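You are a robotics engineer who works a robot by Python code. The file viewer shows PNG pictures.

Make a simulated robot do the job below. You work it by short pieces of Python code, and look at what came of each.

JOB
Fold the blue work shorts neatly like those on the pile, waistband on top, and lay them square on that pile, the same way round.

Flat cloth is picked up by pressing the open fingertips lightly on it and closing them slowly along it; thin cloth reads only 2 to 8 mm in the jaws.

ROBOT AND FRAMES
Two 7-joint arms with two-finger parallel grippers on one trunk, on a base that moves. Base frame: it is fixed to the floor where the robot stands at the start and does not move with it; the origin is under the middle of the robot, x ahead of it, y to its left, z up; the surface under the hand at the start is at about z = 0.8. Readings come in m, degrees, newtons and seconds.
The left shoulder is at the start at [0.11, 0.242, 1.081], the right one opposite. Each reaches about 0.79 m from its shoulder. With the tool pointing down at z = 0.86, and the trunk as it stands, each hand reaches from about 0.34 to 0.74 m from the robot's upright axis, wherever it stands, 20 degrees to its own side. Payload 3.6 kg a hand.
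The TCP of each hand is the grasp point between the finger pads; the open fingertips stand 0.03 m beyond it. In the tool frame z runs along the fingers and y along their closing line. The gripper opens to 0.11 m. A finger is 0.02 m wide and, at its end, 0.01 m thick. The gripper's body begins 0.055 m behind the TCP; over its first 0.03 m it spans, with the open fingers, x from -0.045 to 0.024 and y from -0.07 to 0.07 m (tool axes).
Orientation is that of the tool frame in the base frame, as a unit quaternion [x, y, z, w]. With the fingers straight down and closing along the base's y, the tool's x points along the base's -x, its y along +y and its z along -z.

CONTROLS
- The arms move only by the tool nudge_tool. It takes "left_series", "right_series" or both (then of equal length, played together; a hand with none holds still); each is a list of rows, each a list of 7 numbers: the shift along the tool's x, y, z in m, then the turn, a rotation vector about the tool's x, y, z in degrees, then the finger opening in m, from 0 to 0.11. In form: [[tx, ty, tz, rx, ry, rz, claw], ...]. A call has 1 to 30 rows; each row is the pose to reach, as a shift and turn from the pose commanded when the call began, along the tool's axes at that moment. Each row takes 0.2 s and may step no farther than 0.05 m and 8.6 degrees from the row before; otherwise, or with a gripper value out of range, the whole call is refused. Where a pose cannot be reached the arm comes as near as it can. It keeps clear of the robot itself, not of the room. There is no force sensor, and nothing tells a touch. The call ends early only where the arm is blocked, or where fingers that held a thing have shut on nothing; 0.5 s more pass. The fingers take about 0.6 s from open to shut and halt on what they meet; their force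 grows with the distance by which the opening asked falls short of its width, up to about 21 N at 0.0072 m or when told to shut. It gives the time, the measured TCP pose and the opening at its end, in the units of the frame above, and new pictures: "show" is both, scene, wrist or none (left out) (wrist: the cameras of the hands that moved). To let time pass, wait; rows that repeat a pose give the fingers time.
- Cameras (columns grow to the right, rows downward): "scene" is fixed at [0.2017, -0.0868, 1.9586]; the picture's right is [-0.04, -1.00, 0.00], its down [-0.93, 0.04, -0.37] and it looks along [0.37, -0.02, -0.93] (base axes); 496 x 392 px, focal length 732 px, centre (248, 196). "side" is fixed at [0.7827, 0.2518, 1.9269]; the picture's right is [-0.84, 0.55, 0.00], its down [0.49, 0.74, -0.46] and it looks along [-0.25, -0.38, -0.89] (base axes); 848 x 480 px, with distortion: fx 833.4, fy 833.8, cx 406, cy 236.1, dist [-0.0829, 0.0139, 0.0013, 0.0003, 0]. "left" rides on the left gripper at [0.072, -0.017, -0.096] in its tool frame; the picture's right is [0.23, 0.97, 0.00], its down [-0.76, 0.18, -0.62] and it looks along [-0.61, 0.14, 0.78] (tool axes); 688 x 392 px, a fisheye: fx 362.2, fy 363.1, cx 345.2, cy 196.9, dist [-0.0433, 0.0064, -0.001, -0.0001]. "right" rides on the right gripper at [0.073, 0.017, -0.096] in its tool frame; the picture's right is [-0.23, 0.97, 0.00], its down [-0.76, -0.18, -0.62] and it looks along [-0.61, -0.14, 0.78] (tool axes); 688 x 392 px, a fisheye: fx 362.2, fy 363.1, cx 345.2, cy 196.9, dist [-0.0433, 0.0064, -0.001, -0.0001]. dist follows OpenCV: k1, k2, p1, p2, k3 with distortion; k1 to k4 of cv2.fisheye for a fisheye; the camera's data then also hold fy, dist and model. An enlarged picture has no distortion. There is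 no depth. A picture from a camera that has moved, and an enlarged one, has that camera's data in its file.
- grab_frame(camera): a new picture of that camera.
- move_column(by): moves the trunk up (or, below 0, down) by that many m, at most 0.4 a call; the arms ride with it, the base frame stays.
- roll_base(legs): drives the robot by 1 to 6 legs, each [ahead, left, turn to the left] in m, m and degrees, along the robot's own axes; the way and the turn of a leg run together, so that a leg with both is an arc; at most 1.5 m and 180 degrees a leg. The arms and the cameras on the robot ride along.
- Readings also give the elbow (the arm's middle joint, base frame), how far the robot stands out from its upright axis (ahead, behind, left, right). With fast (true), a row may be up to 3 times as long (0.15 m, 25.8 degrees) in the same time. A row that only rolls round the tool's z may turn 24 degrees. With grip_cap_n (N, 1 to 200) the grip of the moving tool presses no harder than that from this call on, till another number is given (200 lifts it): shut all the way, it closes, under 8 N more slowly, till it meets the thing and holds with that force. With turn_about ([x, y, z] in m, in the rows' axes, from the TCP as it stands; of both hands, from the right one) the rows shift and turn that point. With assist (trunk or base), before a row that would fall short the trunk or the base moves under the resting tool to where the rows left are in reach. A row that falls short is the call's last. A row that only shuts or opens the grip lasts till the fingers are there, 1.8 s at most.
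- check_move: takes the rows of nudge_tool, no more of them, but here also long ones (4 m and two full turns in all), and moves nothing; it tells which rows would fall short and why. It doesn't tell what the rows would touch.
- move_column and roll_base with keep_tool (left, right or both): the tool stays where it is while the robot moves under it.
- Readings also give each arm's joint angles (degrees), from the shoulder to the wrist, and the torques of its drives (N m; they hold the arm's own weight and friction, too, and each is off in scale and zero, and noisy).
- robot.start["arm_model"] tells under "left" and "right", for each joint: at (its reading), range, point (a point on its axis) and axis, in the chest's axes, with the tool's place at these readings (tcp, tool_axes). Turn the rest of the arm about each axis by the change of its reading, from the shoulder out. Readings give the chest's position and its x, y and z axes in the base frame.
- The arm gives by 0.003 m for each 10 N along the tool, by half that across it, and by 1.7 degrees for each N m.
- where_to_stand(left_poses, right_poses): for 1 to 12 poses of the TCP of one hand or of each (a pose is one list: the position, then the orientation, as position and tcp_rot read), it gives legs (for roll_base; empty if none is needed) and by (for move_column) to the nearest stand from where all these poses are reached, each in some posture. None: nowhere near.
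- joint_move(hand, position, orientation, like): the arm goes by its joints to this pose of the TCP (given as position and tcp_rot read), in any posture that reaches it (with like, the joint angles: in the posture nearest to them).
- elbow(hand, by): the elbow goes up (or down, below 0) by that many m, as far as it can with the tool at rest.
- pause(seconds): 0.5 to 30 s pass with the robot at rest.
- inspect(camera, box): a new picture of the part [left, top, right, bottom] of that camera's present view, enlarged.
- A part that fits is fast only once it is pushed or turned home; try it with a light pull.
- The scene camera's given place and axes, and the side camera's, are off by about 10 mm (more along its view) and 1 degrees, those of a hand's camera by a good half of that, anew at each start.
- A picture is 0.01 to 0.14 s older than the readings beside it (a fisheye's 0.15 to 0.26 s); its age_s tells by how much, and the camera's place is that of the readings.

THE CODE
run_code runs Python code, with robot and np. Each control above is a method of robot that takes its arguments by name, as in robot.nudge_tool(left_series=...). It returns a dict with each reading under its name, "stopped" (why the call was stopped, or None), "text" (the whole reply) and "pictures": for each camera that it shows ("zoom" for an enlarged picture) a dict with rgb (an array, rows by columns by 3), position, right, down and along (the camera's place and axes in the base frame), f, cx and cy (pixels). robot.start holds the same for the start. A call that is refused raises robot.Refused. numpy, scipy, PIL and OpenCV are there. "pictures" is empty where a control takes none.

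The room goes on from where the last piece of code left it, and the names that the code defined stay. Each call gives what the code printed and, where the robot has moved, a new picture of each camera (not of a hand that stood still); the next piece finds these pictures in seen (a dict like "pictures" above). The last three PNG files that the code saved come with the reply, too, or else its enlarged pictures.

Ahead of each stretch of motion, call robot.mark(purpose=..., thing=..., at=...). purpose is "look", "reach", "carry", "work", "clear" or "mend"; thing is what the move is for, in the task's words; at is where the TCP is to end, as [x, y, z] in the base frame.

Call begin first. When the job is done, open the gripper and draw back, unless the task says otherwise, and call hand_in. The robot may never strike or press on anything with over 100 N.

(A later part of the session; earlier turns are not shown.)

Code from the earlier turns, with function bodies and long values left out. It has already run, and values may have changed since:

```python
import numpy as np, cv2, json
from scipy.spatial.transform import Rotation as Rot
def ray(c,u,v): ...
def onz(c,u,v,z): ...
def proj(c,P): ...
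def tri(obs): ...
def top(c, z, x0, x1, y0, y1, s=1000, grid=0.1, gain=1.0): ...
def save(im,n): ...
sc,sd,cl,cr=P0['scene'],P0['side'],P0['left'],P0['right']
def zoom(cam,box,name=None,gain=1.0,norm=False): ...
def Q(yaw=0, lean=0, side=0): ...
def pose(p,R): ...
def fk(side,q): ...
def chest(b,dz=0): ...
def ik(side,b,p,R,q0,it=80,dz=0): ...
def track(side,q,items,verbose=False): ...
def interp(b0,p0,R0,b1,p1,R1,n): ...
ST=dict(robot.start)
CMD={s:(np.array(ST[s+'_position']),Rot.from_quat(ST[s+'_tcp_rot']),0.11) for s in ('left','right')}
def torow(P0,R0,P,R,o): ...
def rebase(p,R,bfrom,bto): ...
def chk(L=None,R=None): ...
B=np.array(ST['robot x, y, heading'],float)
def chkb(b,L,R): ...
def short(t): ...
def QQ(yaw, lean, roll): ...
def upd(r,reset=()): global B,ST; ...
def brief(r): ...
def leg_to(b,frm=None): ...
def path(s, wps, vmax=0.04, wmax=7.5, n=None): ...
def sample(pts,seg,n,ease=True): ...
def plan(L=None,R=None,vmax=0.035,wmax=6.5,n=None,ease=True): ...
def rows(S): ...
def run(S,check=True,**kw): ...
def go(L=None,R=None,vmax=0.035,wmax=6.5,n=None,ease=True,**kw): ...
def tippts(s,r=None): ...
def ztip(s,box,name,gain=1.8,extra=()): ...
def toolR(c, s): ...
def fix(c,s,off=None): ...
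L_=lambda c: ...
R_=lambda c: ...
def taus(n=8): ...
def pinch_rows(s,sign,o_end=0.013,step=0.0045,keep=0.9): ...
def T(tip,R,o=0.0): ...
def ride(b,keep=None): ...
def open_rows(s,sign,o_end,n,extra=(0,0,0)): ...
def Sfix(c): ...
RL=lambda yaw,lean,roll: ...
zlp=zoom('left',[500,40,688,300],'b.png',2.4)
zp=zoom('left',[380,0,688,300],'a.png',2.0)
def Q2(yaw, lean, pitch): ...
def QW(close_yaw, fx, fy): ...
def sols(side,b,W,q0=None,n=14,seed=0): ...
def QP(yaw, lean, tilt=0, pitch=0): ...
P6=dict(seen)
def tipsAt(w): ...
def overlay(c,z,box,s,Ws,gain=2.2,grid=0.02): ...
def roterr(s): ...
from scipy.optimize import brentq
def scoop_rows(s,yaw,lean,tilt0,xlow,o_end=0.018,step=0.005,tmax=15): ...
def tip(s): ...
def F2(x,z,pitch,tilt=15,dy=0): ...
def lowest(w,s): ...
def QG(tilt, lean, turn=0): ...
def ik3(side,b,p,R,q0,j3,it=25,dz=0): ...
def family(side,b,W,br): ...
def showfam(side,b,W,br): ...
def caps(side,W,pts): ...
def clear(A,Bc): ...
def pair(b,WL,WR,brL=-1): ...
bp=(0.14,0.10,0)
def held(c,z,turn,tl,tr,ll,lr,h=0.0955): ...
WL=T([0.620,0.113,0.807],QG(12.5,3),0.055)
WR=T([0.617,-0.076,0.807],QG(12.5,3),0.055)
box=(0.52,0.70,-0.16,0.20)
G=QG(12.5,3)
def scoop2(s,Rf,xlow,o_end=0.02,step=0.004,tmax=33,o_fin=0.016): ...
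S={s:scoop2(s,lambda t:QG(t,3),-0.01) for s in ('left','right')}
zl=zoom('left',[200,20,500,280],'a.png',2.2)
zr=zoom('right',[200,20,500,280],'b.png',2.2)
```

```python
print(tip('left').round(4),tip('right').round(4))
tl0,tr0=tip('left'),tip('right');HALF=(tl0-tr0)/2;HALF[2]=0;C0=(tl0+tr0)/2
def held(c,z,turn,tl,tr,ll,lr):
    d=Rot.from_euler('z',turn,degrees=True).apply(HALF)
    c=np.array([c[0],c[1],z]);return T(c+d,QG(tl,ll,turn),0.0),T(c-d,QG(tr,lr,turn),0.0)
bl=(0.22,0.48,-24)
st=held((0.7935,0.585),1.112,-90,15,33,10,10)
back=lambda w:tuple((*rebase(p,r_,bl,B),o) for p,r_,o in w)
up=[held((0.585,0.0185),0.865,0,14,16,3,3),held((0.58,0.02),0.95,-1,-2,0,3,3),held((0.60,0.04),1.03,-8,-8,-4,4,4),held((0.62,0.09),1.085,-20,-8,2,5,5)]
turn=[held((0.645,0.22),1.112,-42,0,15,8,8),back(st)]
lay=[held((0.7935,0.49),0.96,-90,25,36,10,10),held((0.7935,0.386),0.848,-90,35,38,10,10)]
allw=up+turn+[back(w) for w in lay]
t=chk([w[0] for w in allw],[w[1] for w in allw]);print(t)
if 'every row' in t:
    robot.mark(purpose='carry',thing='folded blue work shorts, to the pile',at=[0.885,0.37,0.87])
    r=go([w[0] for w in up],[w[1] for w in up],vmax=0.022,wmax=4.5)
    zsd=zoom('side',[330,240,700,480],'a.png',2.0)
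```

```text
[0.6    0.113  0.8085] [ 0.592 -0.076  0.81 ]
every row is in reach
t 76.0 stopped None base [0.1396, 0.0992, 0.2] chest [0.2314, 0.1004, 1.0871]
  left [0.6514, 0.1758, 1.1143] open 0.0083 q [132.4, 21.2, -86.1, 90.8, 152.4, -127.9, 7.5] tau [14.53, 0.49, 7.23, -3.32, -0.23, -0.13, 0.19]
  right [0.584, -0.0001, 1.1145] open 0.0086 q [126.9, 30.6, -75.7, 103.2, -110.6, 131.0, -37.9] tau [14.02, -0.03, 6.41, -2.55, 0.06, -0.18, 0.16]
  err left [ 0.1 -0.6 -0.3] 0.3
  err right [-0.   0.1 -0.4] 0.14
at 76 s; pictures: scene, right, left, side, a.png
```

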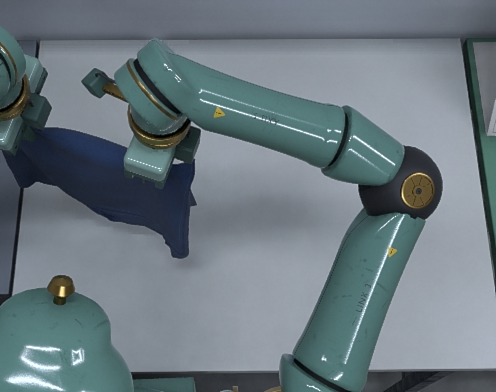

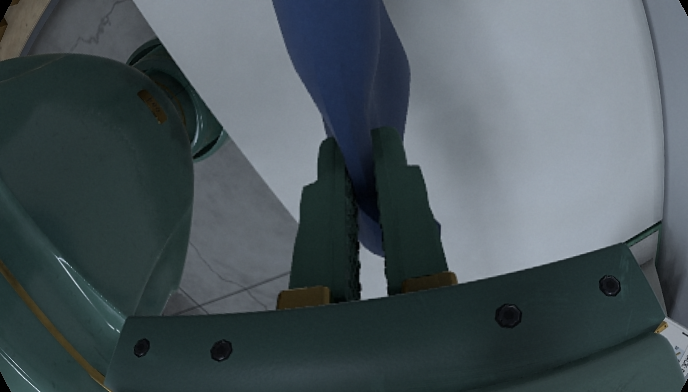

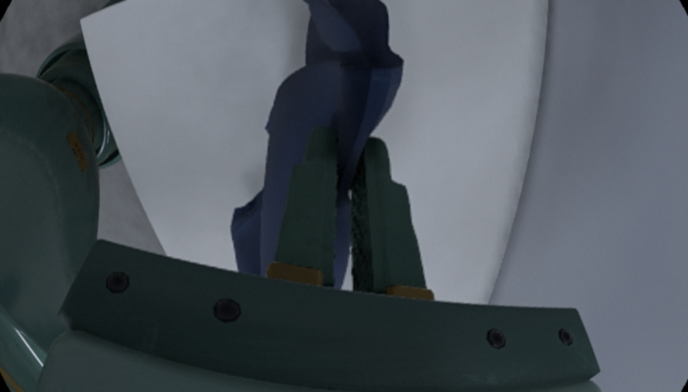

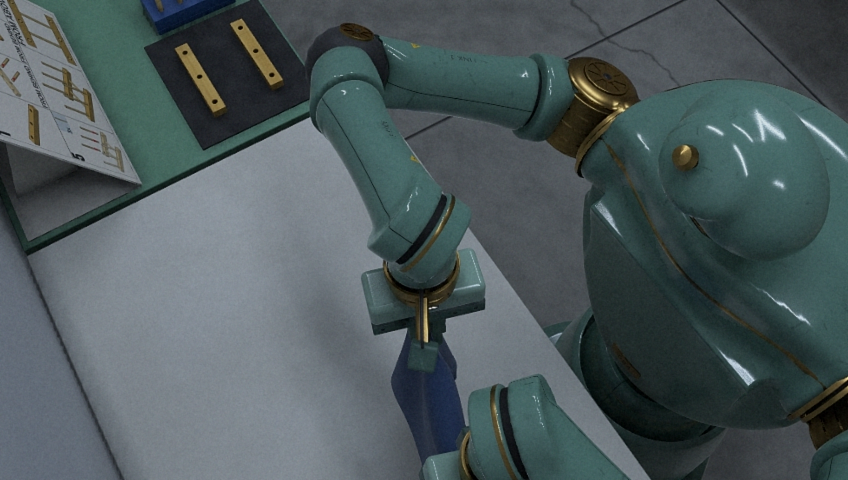

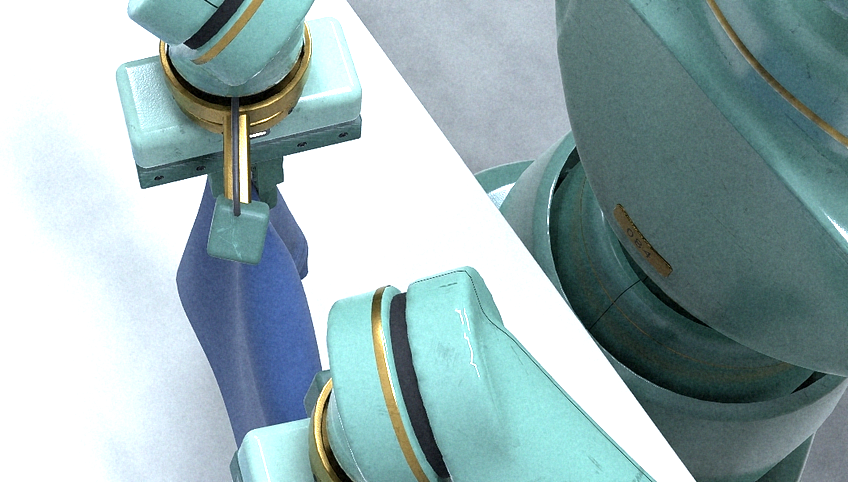

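```python
outl=np.array([(0.206,0),(0.206,0.06),(0.2,0.13),(0.183,0.183),(0.16,0.235),(0.132,0.268),(0.045,0.275),(-0.04,0.245),(-0.29,0.08)]);outl=np.vstack([outl,outl*[1,-1]])
def arc(b0_,leg,n=30):
    out=[];b=np.array(b0_,float)
    for k in range(n):
        h=np.radians(b[2]+leg[2]/n/2);b=b+[(leg[0]*np.cos(h)-leg[1]*np.sin(h))/n,(leg[0]*np.sin(h)+leg[1]*np.cos(h))/n,leg[2]/n];out.append(b)
    return out
def room(legs):
    b=B.copy();m=[9,9,9,9]
    for leg in legs:
        for b in arc(b,leg):
            h=np.radians(b[2]);W=outl@np.array([[np.cos(h),np.sin(h)],[-np.sin(h),np.cos(h)]])+b[:2]
            m[0]=min(m[0],np.linalg.norm(W-[0.415,0.24],axis=1).min()-0.02)
            m[1]=min(m[1],np.hypot(0.38-b[0],max(0,b[1]-0.285))-0.175)
            m[2]=min(m[2],0.78-W[:,1].max());m[3]=min(m[3],np.linalg.norm(W-[0.56,0.32],axis=1).min())
    return np.round(m,3),b.round(3)
print('one arc',room([leg_to(bl)]))
via=(0.15,0.36,-15)
print('two',room([leg_to(via),leg_to(bl,via)]))
r=go([w[0] for w in turn],[w[1] for w in turn],vmax=0.026,wmax=5.5)
```

```text
one arc (array([0.035, 0.042, 0.06 , 0.17 ]), array([  0.22,   0.48, -24.  ]))
two (array([0.049, 0.064, 0.06 , 0.17 ]), array([  0.22,   0.48, -24.  ]))
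t 81.2 stopped None base [0.1396, 0.0991, 0.2] chest [0.2313, 0.1005, 1.0885]
  left [0.7061, 0.4552, 1.1402] open 0.0079 q [144.9, 41.2, -110.9, 76.7, 155.2, -142.4, -73.5] tau [14.26, -3.96, 6.66, -3.87, -0.34, -0.44, 0.18]
  right [0.5334, 0.3787, 1.1364] open 0.0079 q [122.6, -23.5, -66.0, 60.2, -106.6, 93.3, 39.9] tau [13.26, 4.04, 6.39, -0.42, 0.35, -0.56, 0.11]
  err left [ 0.3 -0.8 -0.3] 0.24
  err right [-0.2  0.5 -0.4] 0.26
at 81 s; pictures: scene, right, left, side
```

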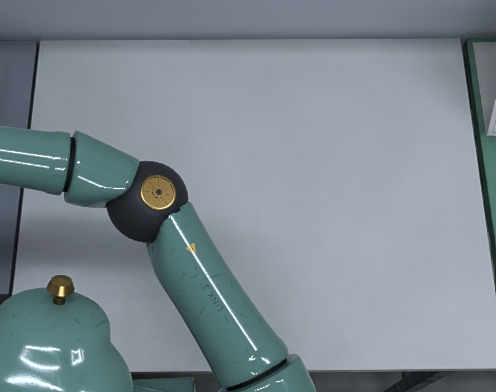

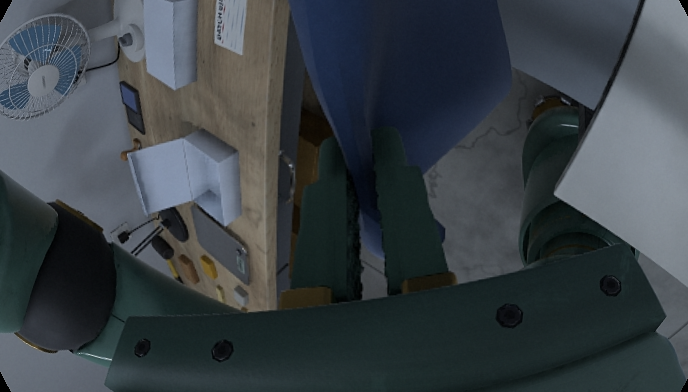

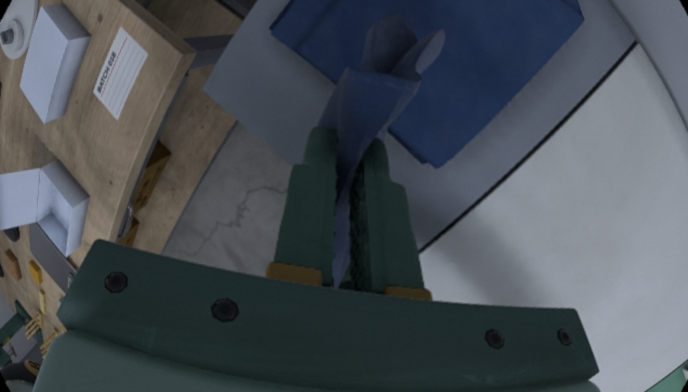

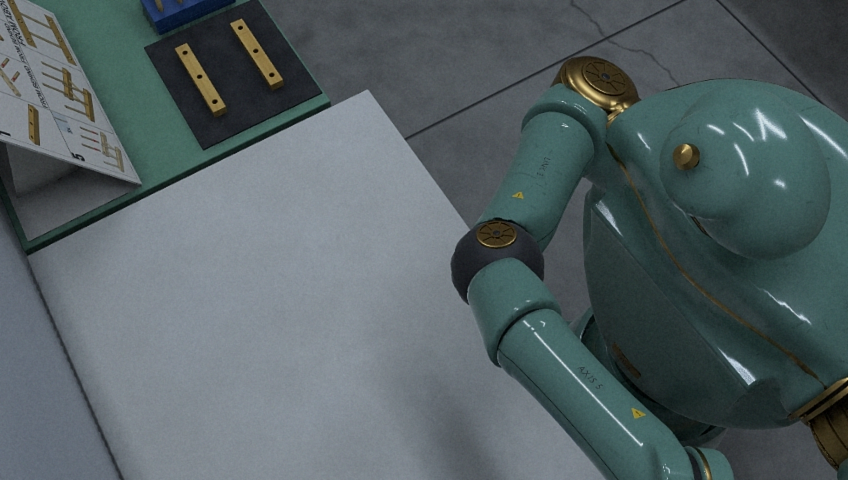

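```python
P10=dict(seen);a,c=L_(P10['left']),R_(P10['right'])
print('fan base',tri([(a,9,37),(c,128,39)]))
print('label corner',tri([(a,117,119),(c,243,54)]))
print('box corner',tri([(a,44,123),(c,176,89)]))
print('bench corner',tri([(a,195,53),(L_(zb0 if False else P6['left']),636,161)]))
fb=tri([(a,9,37),(c,128,39)])[0]
for uv in [(43,80),(85,30),(90,60),(0,45),(30,118),(45,14)]:
    o,d=ray(c,*uv);print(uv,(o+d*(fb[1]-0.08-o[1])/d[1]).round(2))
for uv in [(128,153),(147,214)]:
    o,d=ray(c,*uv);print('lid',uv,(o+d*(1.0-o[1])/d[1]).round(2))
print('elbow now',ST['left_elbow'],'then',rebase(ST['left_elbow'],Q(),B,bl)[0].round(3))
print('bench edge',onz(c,277,150,0.8).round(3),onz(c,276,300,0.8).round(3),onz(c,290,10,0.8).round(3),'handle',onz(c,294,175,0.70).round(3))
```

```text
fan base (array([0.37921423, 1.17240103, 0.88671213]), [0.0036406100395865717, 0.0036406100395863813])
label corner (array([0.40057977, 0.78927797, 0.83733306]), [0.0024778476860589514, 0.0024778476860587194])
box corner (array([0.31173251, 0.93451353, 0.89327673]), [0.0032503726853760307, 0.003250372685376051])
bench corner (array([0.57255219, 0.70806748, 0.82474363]), [0.000614928182673139, 0.0006149281826729919])
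(43, 80) [0.39 1.09 1.13]
(85, 30) [0.46 1.09 1.01]
(90, 60) [0.39 1.09 1.01]
(0, 45) [0.5  1.09 1.2 ]
(30, 118) [0.33 1.09 1.18]
(45, 14) [0.52 1.09 1.1 ]
lid (128, 153) [0.19 1.   1.  ]
lid (147, 214) [0. 1. 1.]
elbow now [0.4489, 0.5269, 1.24] then [0.677 0.743 1.24 ]
bench edge [0.21  0.736 0.8  ] [-0.346  0.753  0.8  ] [0.485 0.72  0.8  ] handle [0.069 0.774 0.7  ]
at 81 s; pictures: none, as the robot has not moved
```

```python
r=ride(bl)
print(tip('left').round(4),tip('right').round(4))
P11=dict(seen)
zl=zoom('left',[120,0,560,300],'a.png',2.2);zr=zoom('right',[120,0,560,300],'b.png',2.2)
```

```text
t 90.7 stopped stopped in leg 1: the robot was blocked (the scanner: something stands in the base's way); the commanded pose is now the measured one base [0.1587, 0.28, -10.9] chest [0.247, 0.2635, 1.0886]
  left [0.7816, 0.5206, 1.1405] open 0.0079 q [144.8, 41.1, -110.8, 76.5, 155.2, -142.4, -73.5] tau [13.69, -3.67, 6.81, -3.57, -0.47, -0.36, 0.15]
  right [0.5968, 0.4782, 1.1361] open 0.0079 q [122.7, -23.5, -66.1, 60.0, -106.5, 93.5, 39.6] tau [13.64, 3.63, 6.23, -0.6, 0.41, -0.41, 0.11]
t: 90.7
left_position: [0.7816, 0.5206, 1.1405]
left_tcp_rot: [0.982, 0.101, 0.072, -0.14]
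left_opening: 0.0079
left_joint angles: [144.8, 41.1, -110.8, 76.5, 155.2, -142.4, -73.5]
left_joint torques: [13.69, -3.67, 6.81, -3.57, -0.47, -0.36, 0.15]
left_elbow: [0.543, 0.64, 1.2401]
right_position: [0.5968, 0.4782, 1.1361]
right_tcp_rot: [0.952, 0.084, 0.051, -0.29]
right_opening: 0.0079
right_joint angles: [122.7, -23.5, -66.1, 60.0, -106.5, 93.5, 39.6]
right_joint torques: [13.64, 3.63, 6.23, -0.6, 0.41, -0.41, 0.11]
right_elbow: [0.5001, 0.119, 1.1817]
trunk travel left (down, up): [-0.202, 0.561]
robot x, y, heading: [0.1587, 0.28, -10.9]
stands out: [0.65, 0.3, 0.5, 0.31]
chest position: [0.247, 0.2635, 1.0886]
chest axes: [[0.9501, -0.1867, -0.2498], [0.1927, 0.9813, -0.0003], [0.2452, -0.0478, 0.9683]]
stopped in leg 1: the robot was blocked (the scanner: something stands in the base's way); the commanded pose is now the measured one
[0.785  0.5293 1.112 ] [0.5983 0.495  1.1113]
at 91 s; pictures: scene, right, left, side, a.png, b.png
```

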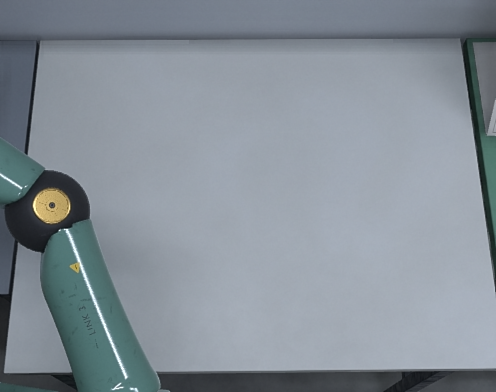

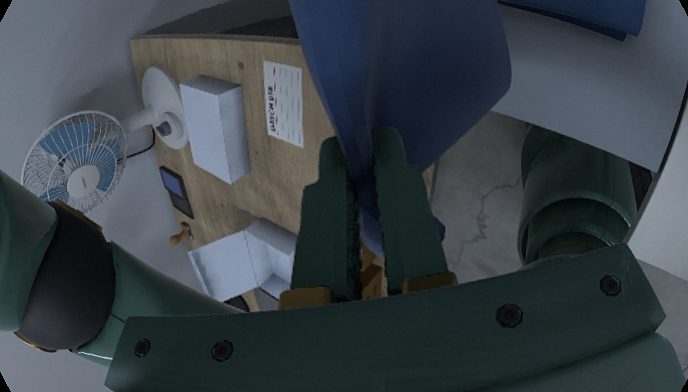

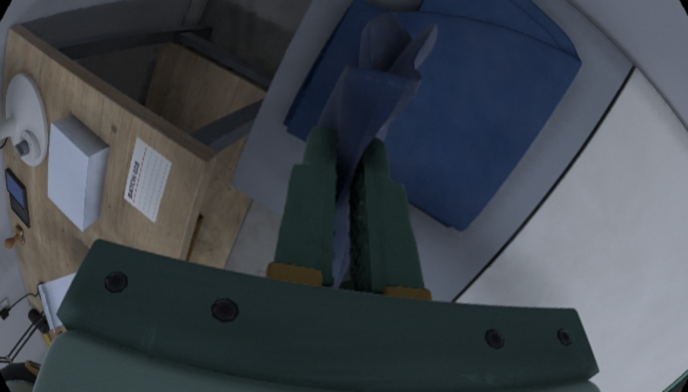

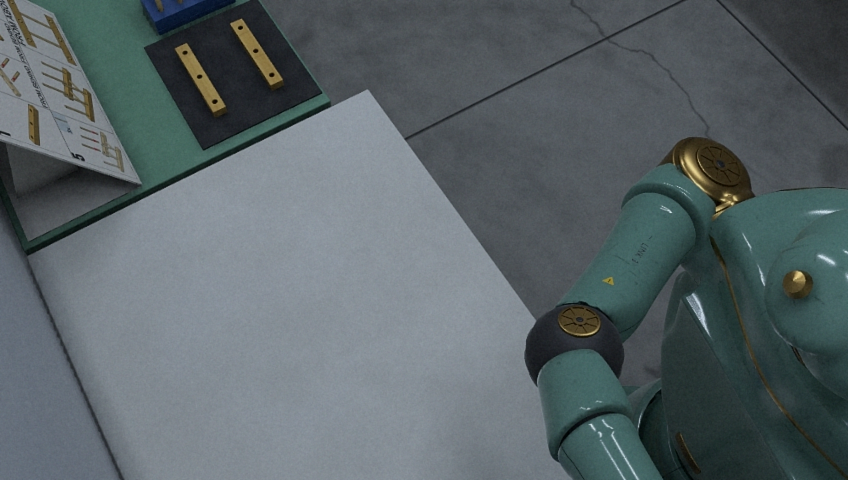

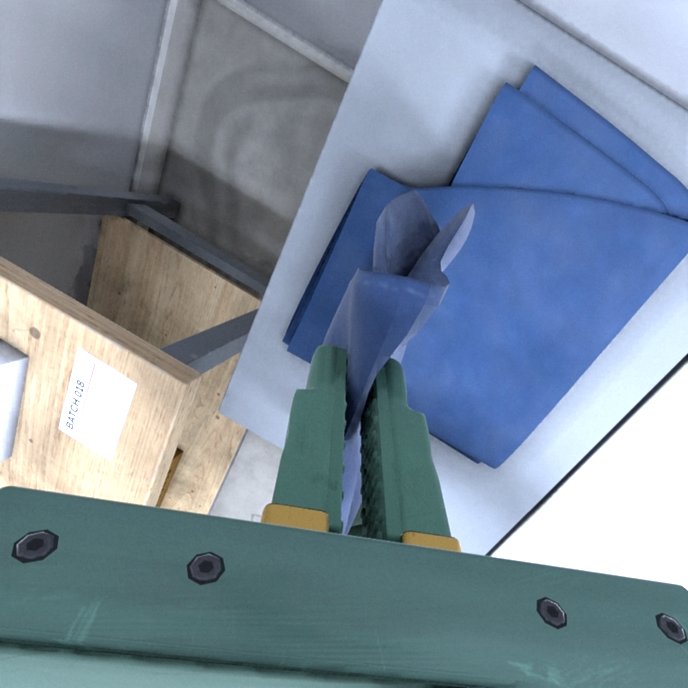

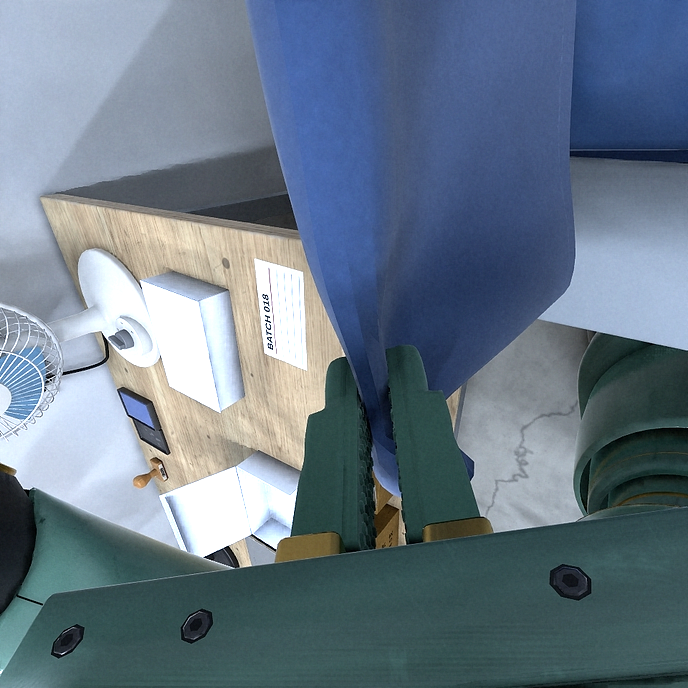

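```python
via=(0.145,0.43,-18);bl=(0.218,0.485,-24)
legs=[leg_to(via),leg_to(bl,via)];print(room(legs[:1]),room(legs))
r=robot.roll_base(legs=legs);upd(r,('left','right'));brief(r)
print(tip('left').round(4),tip('right').round(4))
P11=dict(seen)
zl=zoom('left',[160,0,620,300],'a.png',2.2);zr=zoom('right',[230,0,688,260],'b.png',2.2)
```

```text
(array([0.035, 0.047, 0.102, 0.189]), array([  0.145,   0.43 , -18.   ])) (array([0.035, 0.047, 0.055, 0.174]), array([  0.218,   0.485, -24.   ]))
t 93.8 stopped None base [0.2175, 0.4845, -24.2] chest [0.3014, 0.4473, 1.0887]
  left [0.8805, 0.5776, 1.14] open 0.0079 q [144.8, 41.2, -110.8, 76.5, 155.2, -142.4, -73.5] tau [14.07, -4.03, 6.58, -3.85, -0.37, -0.44, 0.15]
  right [0.6906, 0.5777, 1.1361] open 0.0079 q [122.7, -23.5, -66.1, 60.0, -106.5, 93.5, 39.6] tau [13.94, 3.62, 6.32, -0.81, 0.44, -0.36, 0.08]
[0.8857 0.5853 1.1115] [0.6958 0.5938 1.1113]
at 94 s; pictures: scene, right, left, side, a.png, b.png
```

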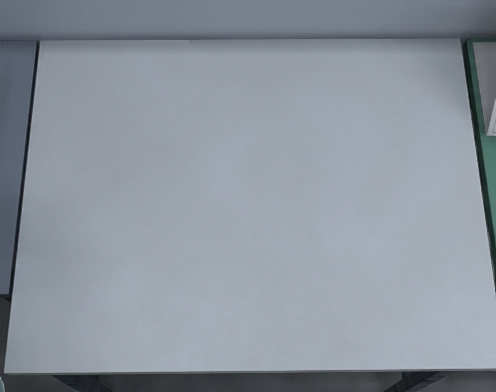

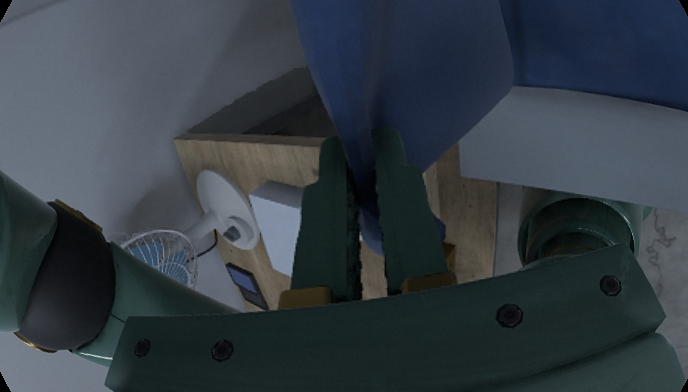

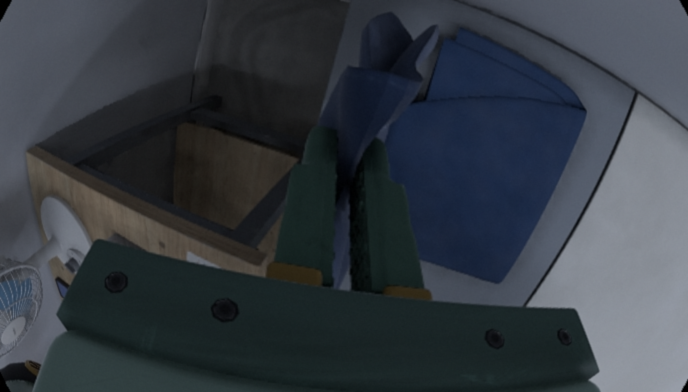

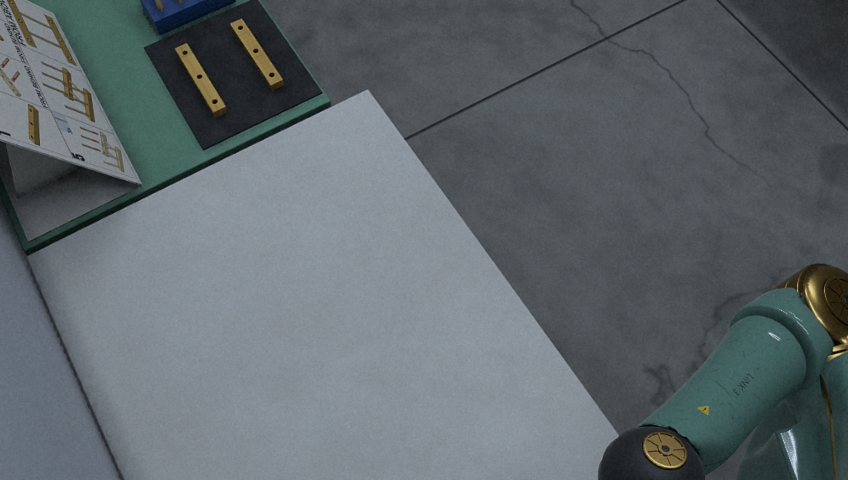

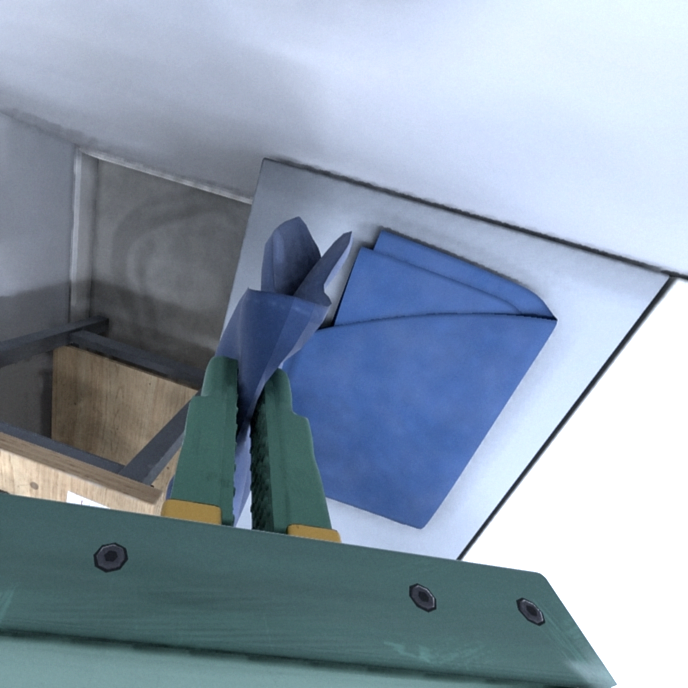

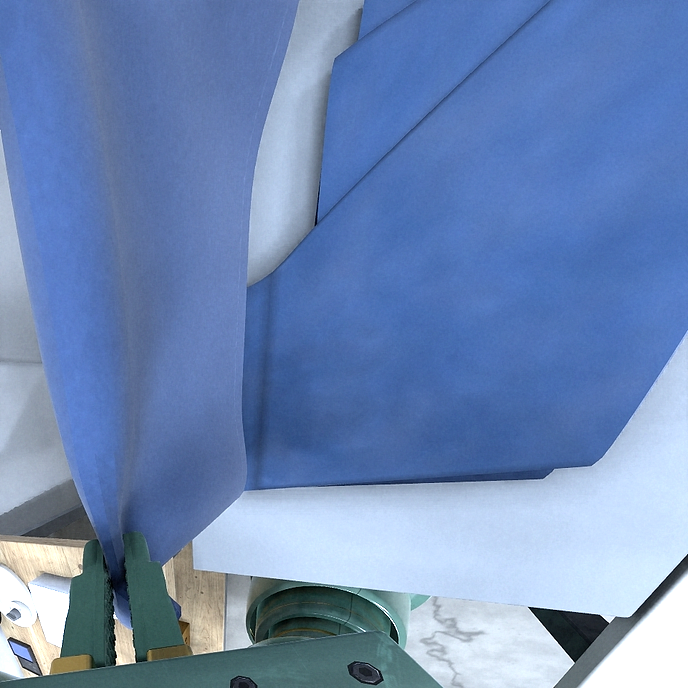

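```python
save(top(L_(zl),0.829,0.58,1.03,0.27,0.70,s=1900,grid=0.05,gain=2.3),'a.png')
save(top(R_(zr),0.829,0.58,1.03,0.27,0.70,s=1900,grid=0.05,gain=2.3),'b.png')
print('near right top',tri([(L_(zl),422,528),(R_(zr),593,465)]))
print('hem corner top',tri([(L_(zl),360,247),(R_(zr),334,58)]))
print('far right top',tri([(L_(zl),557,319),(L_(zp),151,520),(L_(zlp),106,545)]))
print('leg hem (hanging)',tri([(L_(zl),351,233),(L_(P10['left']),444,30)]) )
```

```text
near right top (array([0.64092695, 0.3449286 , 0.79991762]), [0.001986253026670523, 0.001986253026670613])
hem corner top (array([0.94752745, 0.54520638, 0.79954905]), [0.0017136054762894326, 0.001713605476289273])
far right top (array([0.93077617, 0.34713416, 0.82576075]), [0.004010838645910258, 0.0024541401524705345, 0.004800174205363522])
leg hem (hanging) (array([  1.64917857,   0.27504694, -13.9491574 ]), [0.04976830534642549, 0.04976830534642542])
at 94 s; pictures: a.png, b.png
```

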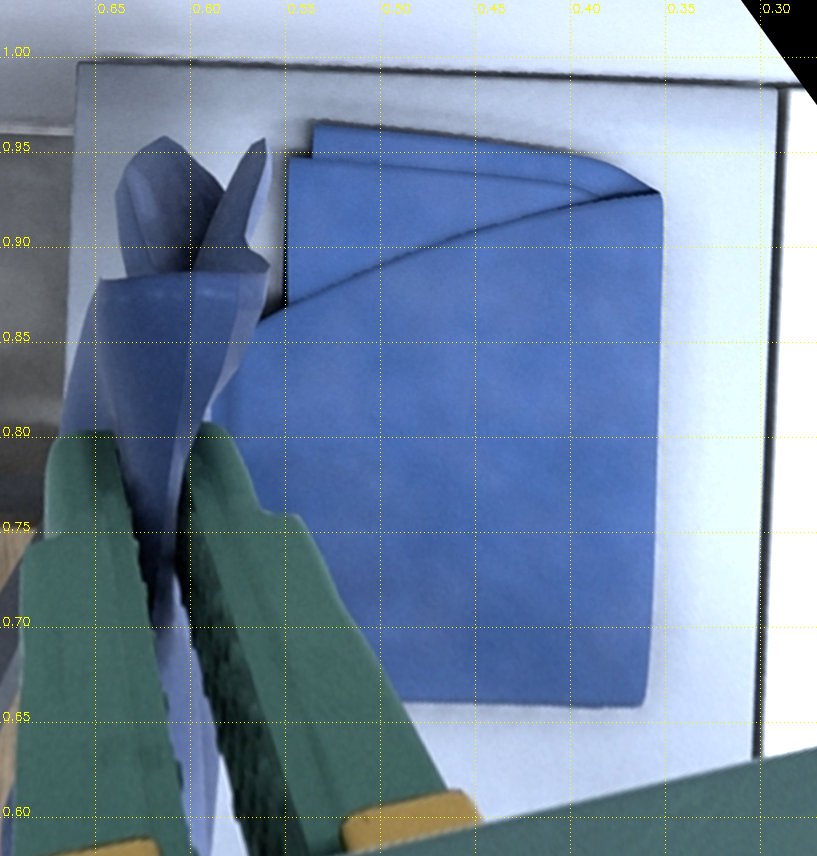

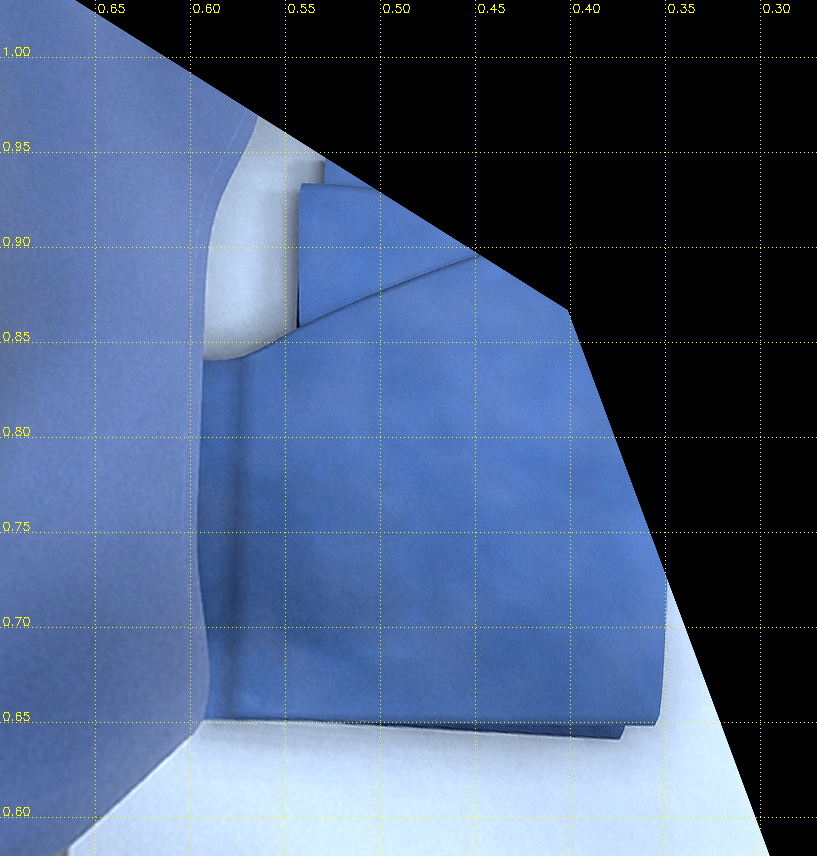

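```python
Rz=Rot.from_euler('z',20,degrees=True);c_=np.array([0.62,0.09,0])
for uv in [(172,255),(186,257),(160,235),(110,218),(60,190),(22,186),(195,200)]:
    print(uv,[Rz.apply(onz(Sfix(sc),*uv,z)-c_).round(3).tolist() for z in (0.845,0.87,0.92)])
HALF=np.array([0.004,0.095,0])
cx=0.791
lay=[held((cx,0.594),1.075,-90,17,33,10,10),held((cx,0.575),1.04,-90,19,34,10,10),held((cx,0.50),0.965,-90,26,36,10,10),held((cx,0.43),0.895,-90,33,38,10,10),held((cx,0.39),0.853,-90,38,40,10,10)]
S=plan([w[0] for w in lay],[w[1] for w in lay],vmax=0.018);print(len(S['left']),robot.check_move(**rows(S))['text'])
```

```text
(172, 255) [[-0.038, -0.095, 0.845], [-0.045, -0.1, 0.87], [-0.058, -0.11, 0.92]]
(186, 257) [[-0.035, -0.117, 0.845], [-0.041, -0.122, 0.87], [-0.054, -0.131, 0.92]]
(160, 235) [[-0.013, -0.066, 0.845], [-0.02, -0.071, 0.87], [-0.034, -0.082, 0.92]]
(110, 218) [[-0.01, 0.021, 0.845], [-0.017, 0.014, 0.87], [-0.031, -0.001, 0.92]]
(60, 190) [[0.011, 0.118, 0.845], [0.004, 0.108, 0.87], [-0.011, 0.089, 0.92]]
(22, 186) [[-0.001, 0.18, 0.845], [-0.008, 0.169, 0.87], [-0.023, 0.147, 0.92]]
(195, 200) [[0.061, -0.099, 0.845], [0.053, -0.104, 0.87], [0.035, -0.114, 0.92]]
20 every row is in reach
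at 96 s; pictures: scene, side
```

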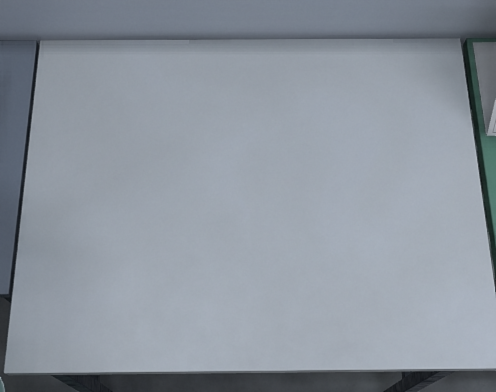

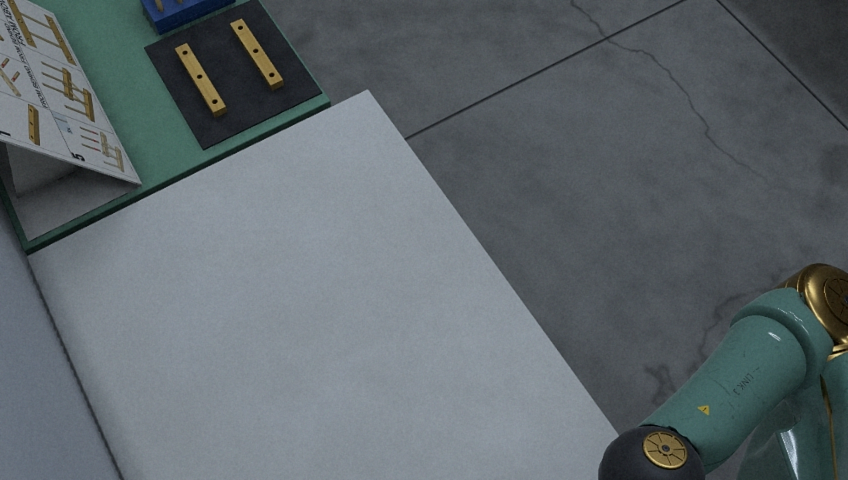

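```python
for y0,tl in ((0.612,22),(0.608,19),(0.602,17)):
    lay=[held((cx,y0),1.078,-90,tl,39,10,10),held((cx,y0-0.018),1.04,-90,tl+3,40,10,10),held((cx,0.568),1.0,-90,27,40,10,10),held((cx,0.535),0.962,-90,30,40,10,10)]
    lay2=[held((cx,0.485),0.917,-90,34,40,10,10),held((cx,0.43),0.878,-90,38,42,10,10),held((cx,0.39),0.855,-90,42,44,10,10)]
    S=plan([w[0] for w in lay+lay2],[w[1] for w in lay+lay2],vmax=0.016);t=robot.check_move(**rows(S))['text'];print(y0,len(S['left']),t[:400])
    if 'every row' in t: break
```

```text
0.612 24 every row is in reach
at 96 s; pictures: scene, side
```

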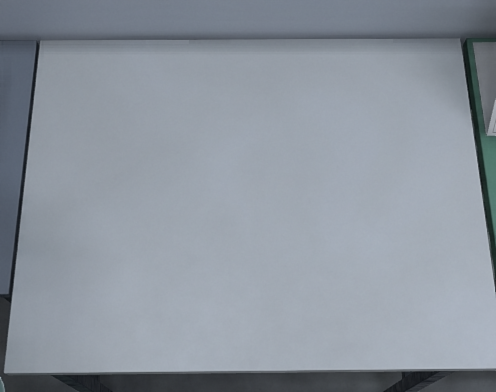

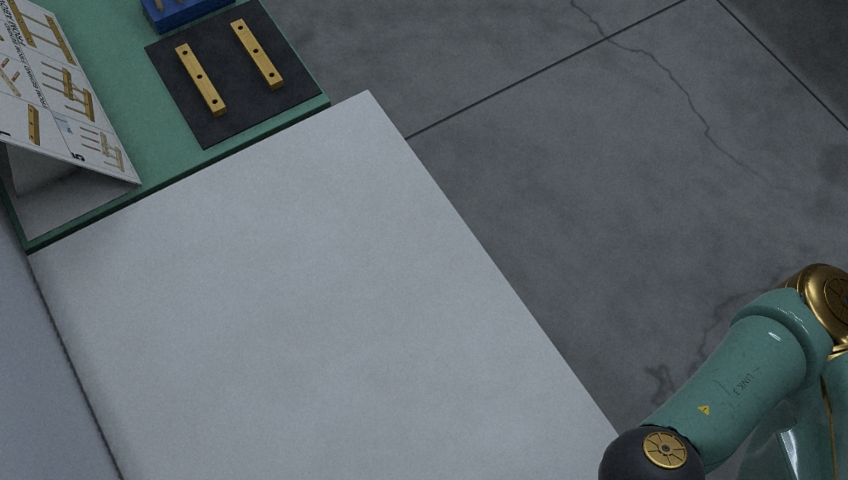

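```python
r=go([w[0] for w in lay],[w[1] for w in lay],vmax=0.016)
zl=zoom('left',[160,0,620,300],'a.png',2.2);zr=zoom('right',[230,0,688,260],'b.png',2.2)
```

```text
t 99.4 stopped None base [0.2173, 0.4843, -24.2] chest [0.3009, 0.4472, 1.0888]
  left [0.8799, 0.5157, 0.9885] open 0.0079 q [126.8, 31.2, -113.7, 80.7, 139.5, -133.9, -66.4] tau [15.83, -0.68, 7.05, -2.99, -0.55, -0.53, 0.16]
  right [0.6901, 0.5199, 0.9848] open 0.0079 q [98.0, -6.6, -75.1, 87.1, -113.9, 76.0, 49.3] tau [15.32, -1.34, 7.19, 0.68, 0.4, -0.42, 0.08]
  err left [-0.9 -0.5  0.9] 0.35
  err right [-0.7 -0.1  0.2] 0.25
at 99 s; pictures: scene, right, left, side, a.png, b.png
```

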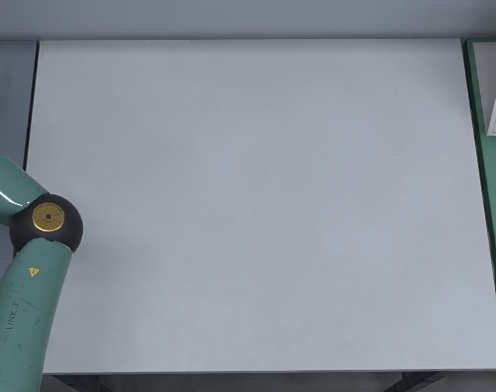

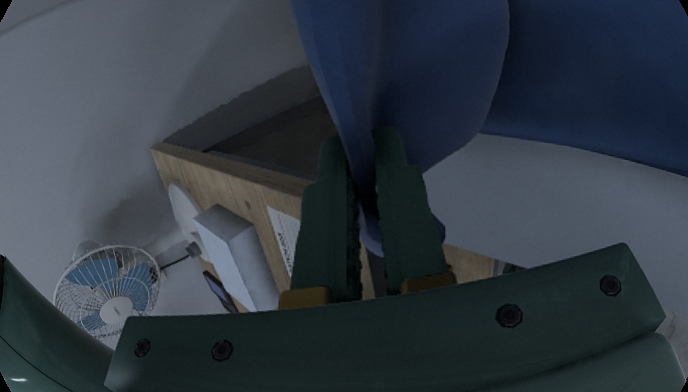

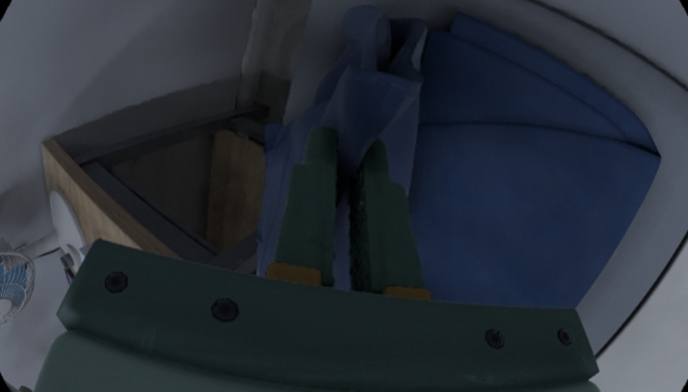

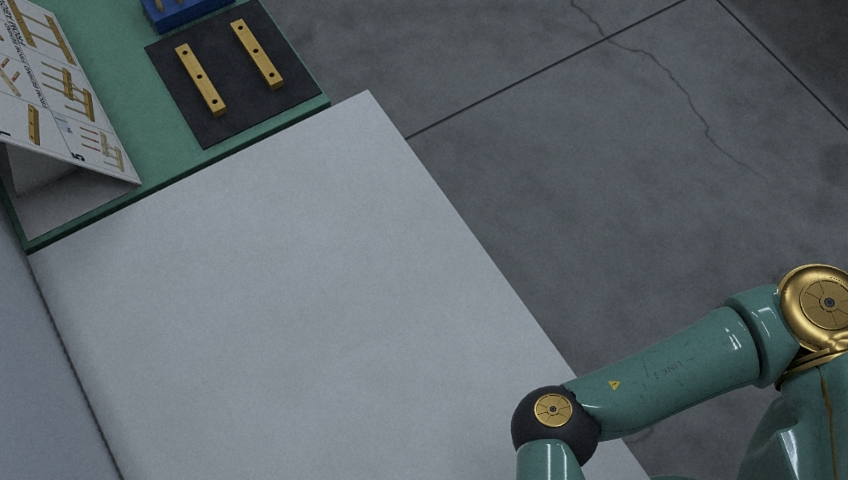

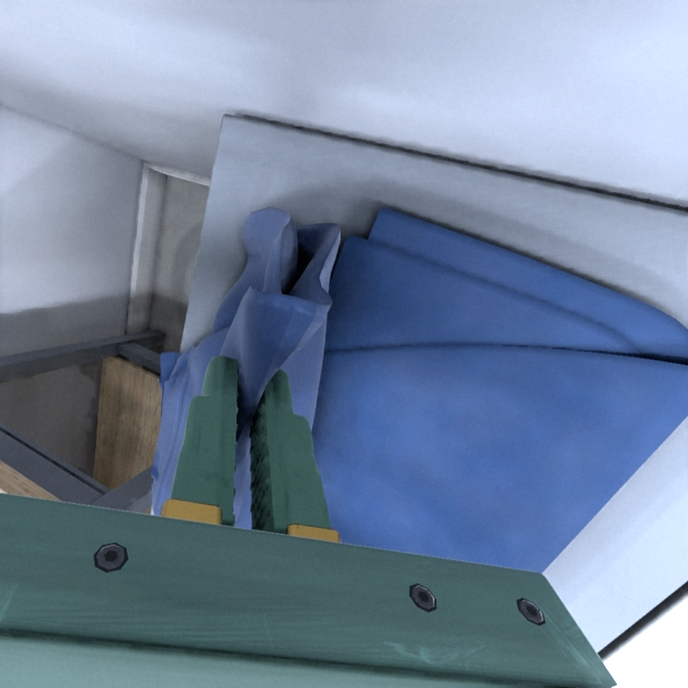

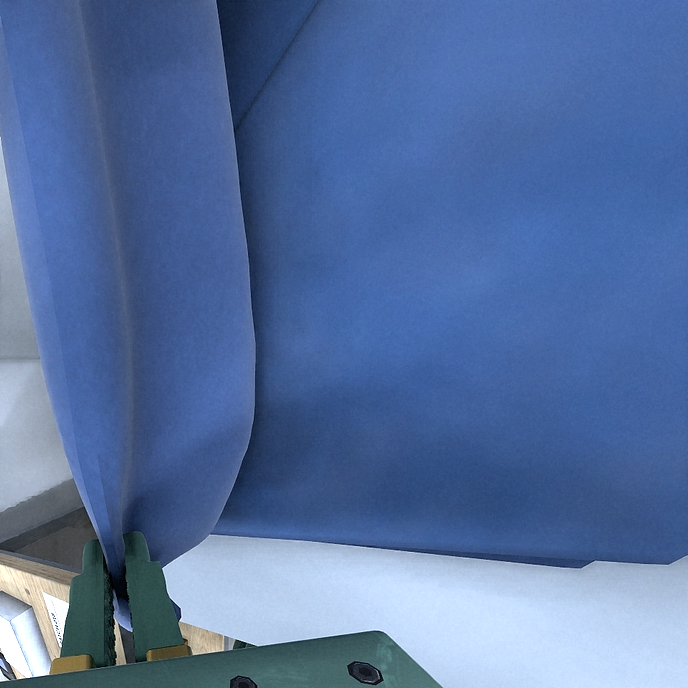

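```python
zl2=zoom('left',[320,0,460,140],'a.png',2.6)
save(top(L_(zl),0.825,0.58,1.03,0.30,0.73,s=1900,grid=0.05,gain=2.3),'b.png')
```

```text
at 99 s; pictures: a.png, b.png
```

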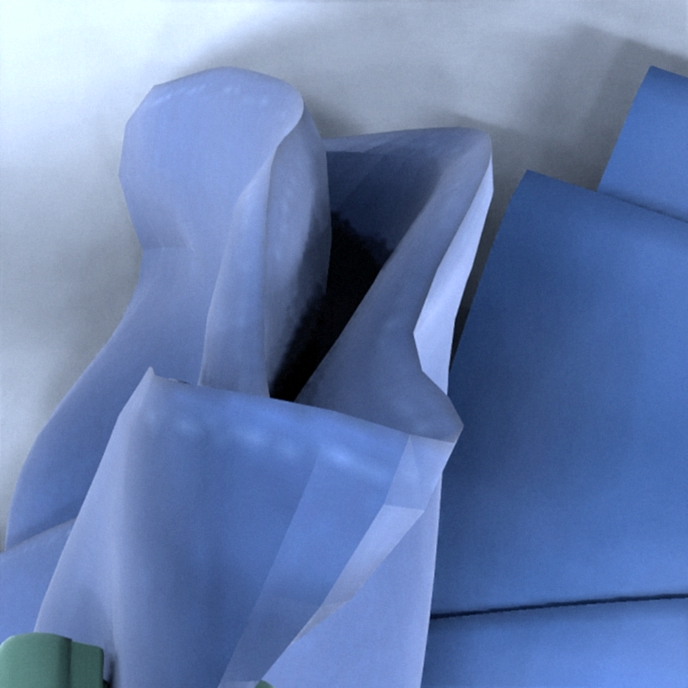

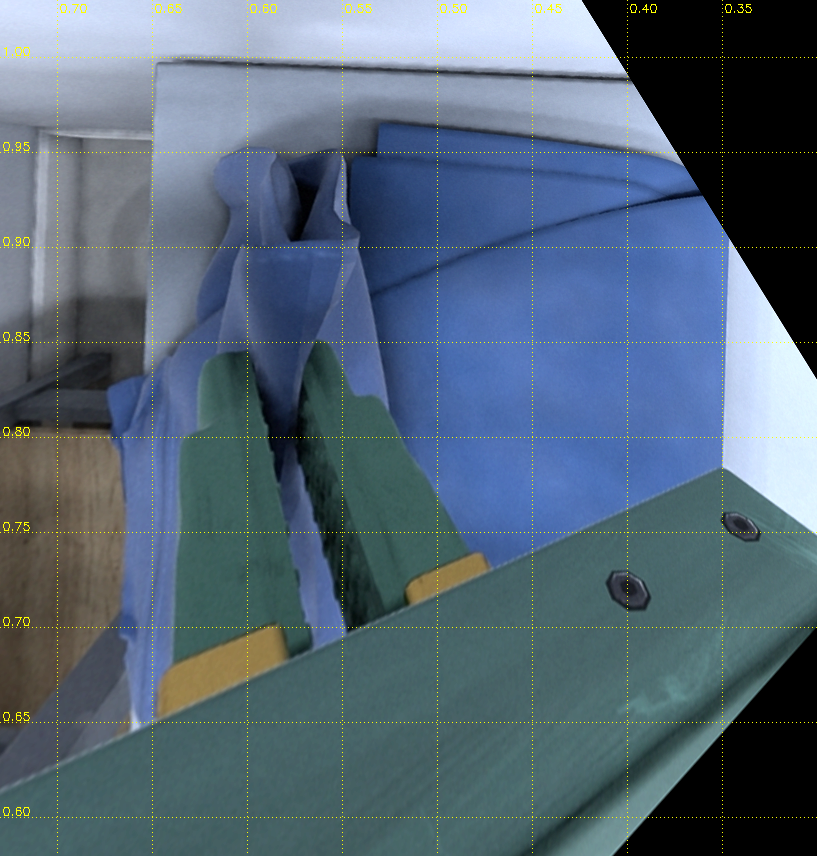

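```python
r=go([w[0] for w in lay2],[w[1] for w in lay2],vmax=0.016)
zl=zoom('left',[60,0,560,300],'a.png',2.2);zr=zoom('right',[130,0,600,300],'b.png',2.2)
save(top(L_(zl),0.838,0.58,1.03,0.27,0.70,s=1900,grid=0.05,gain=2.3),'c.png')
print(tip('left'),tip('right'))
```

```text
t 102.4 stopped None base [0.2173, 0.4843, -24.2] chest [0.3004, 0.4474, 1.0902]
  left [0.8794, 0.3664, 0.8781] open 0.0076 q [98.9, -14.3, -102.7, 12.3, 115.9, -136.4, -85.0] tau [18.36, -0.92, 1.51, -2.35, -0.45, -0.66, 0.19]
  right [0.6905, 0.3733, 0.8759] open 0.0079 q [81.8, 17.3, -75.2, 95.9, -109.2, 69.7, 30.4] tau [15.86, -1.75, 6.58, 1.86, 0.31, -0.31, 0.15]
  err left [-1.4  0.2  1.1] 0.39
  err right [-0.3 -0.2 -0.4] 0.24
[0.886 0.386 0.855] [0.696 0.394 0.855]
at 102 s; pictures: scene, right, left, side, a.png, b.png, c.png
```

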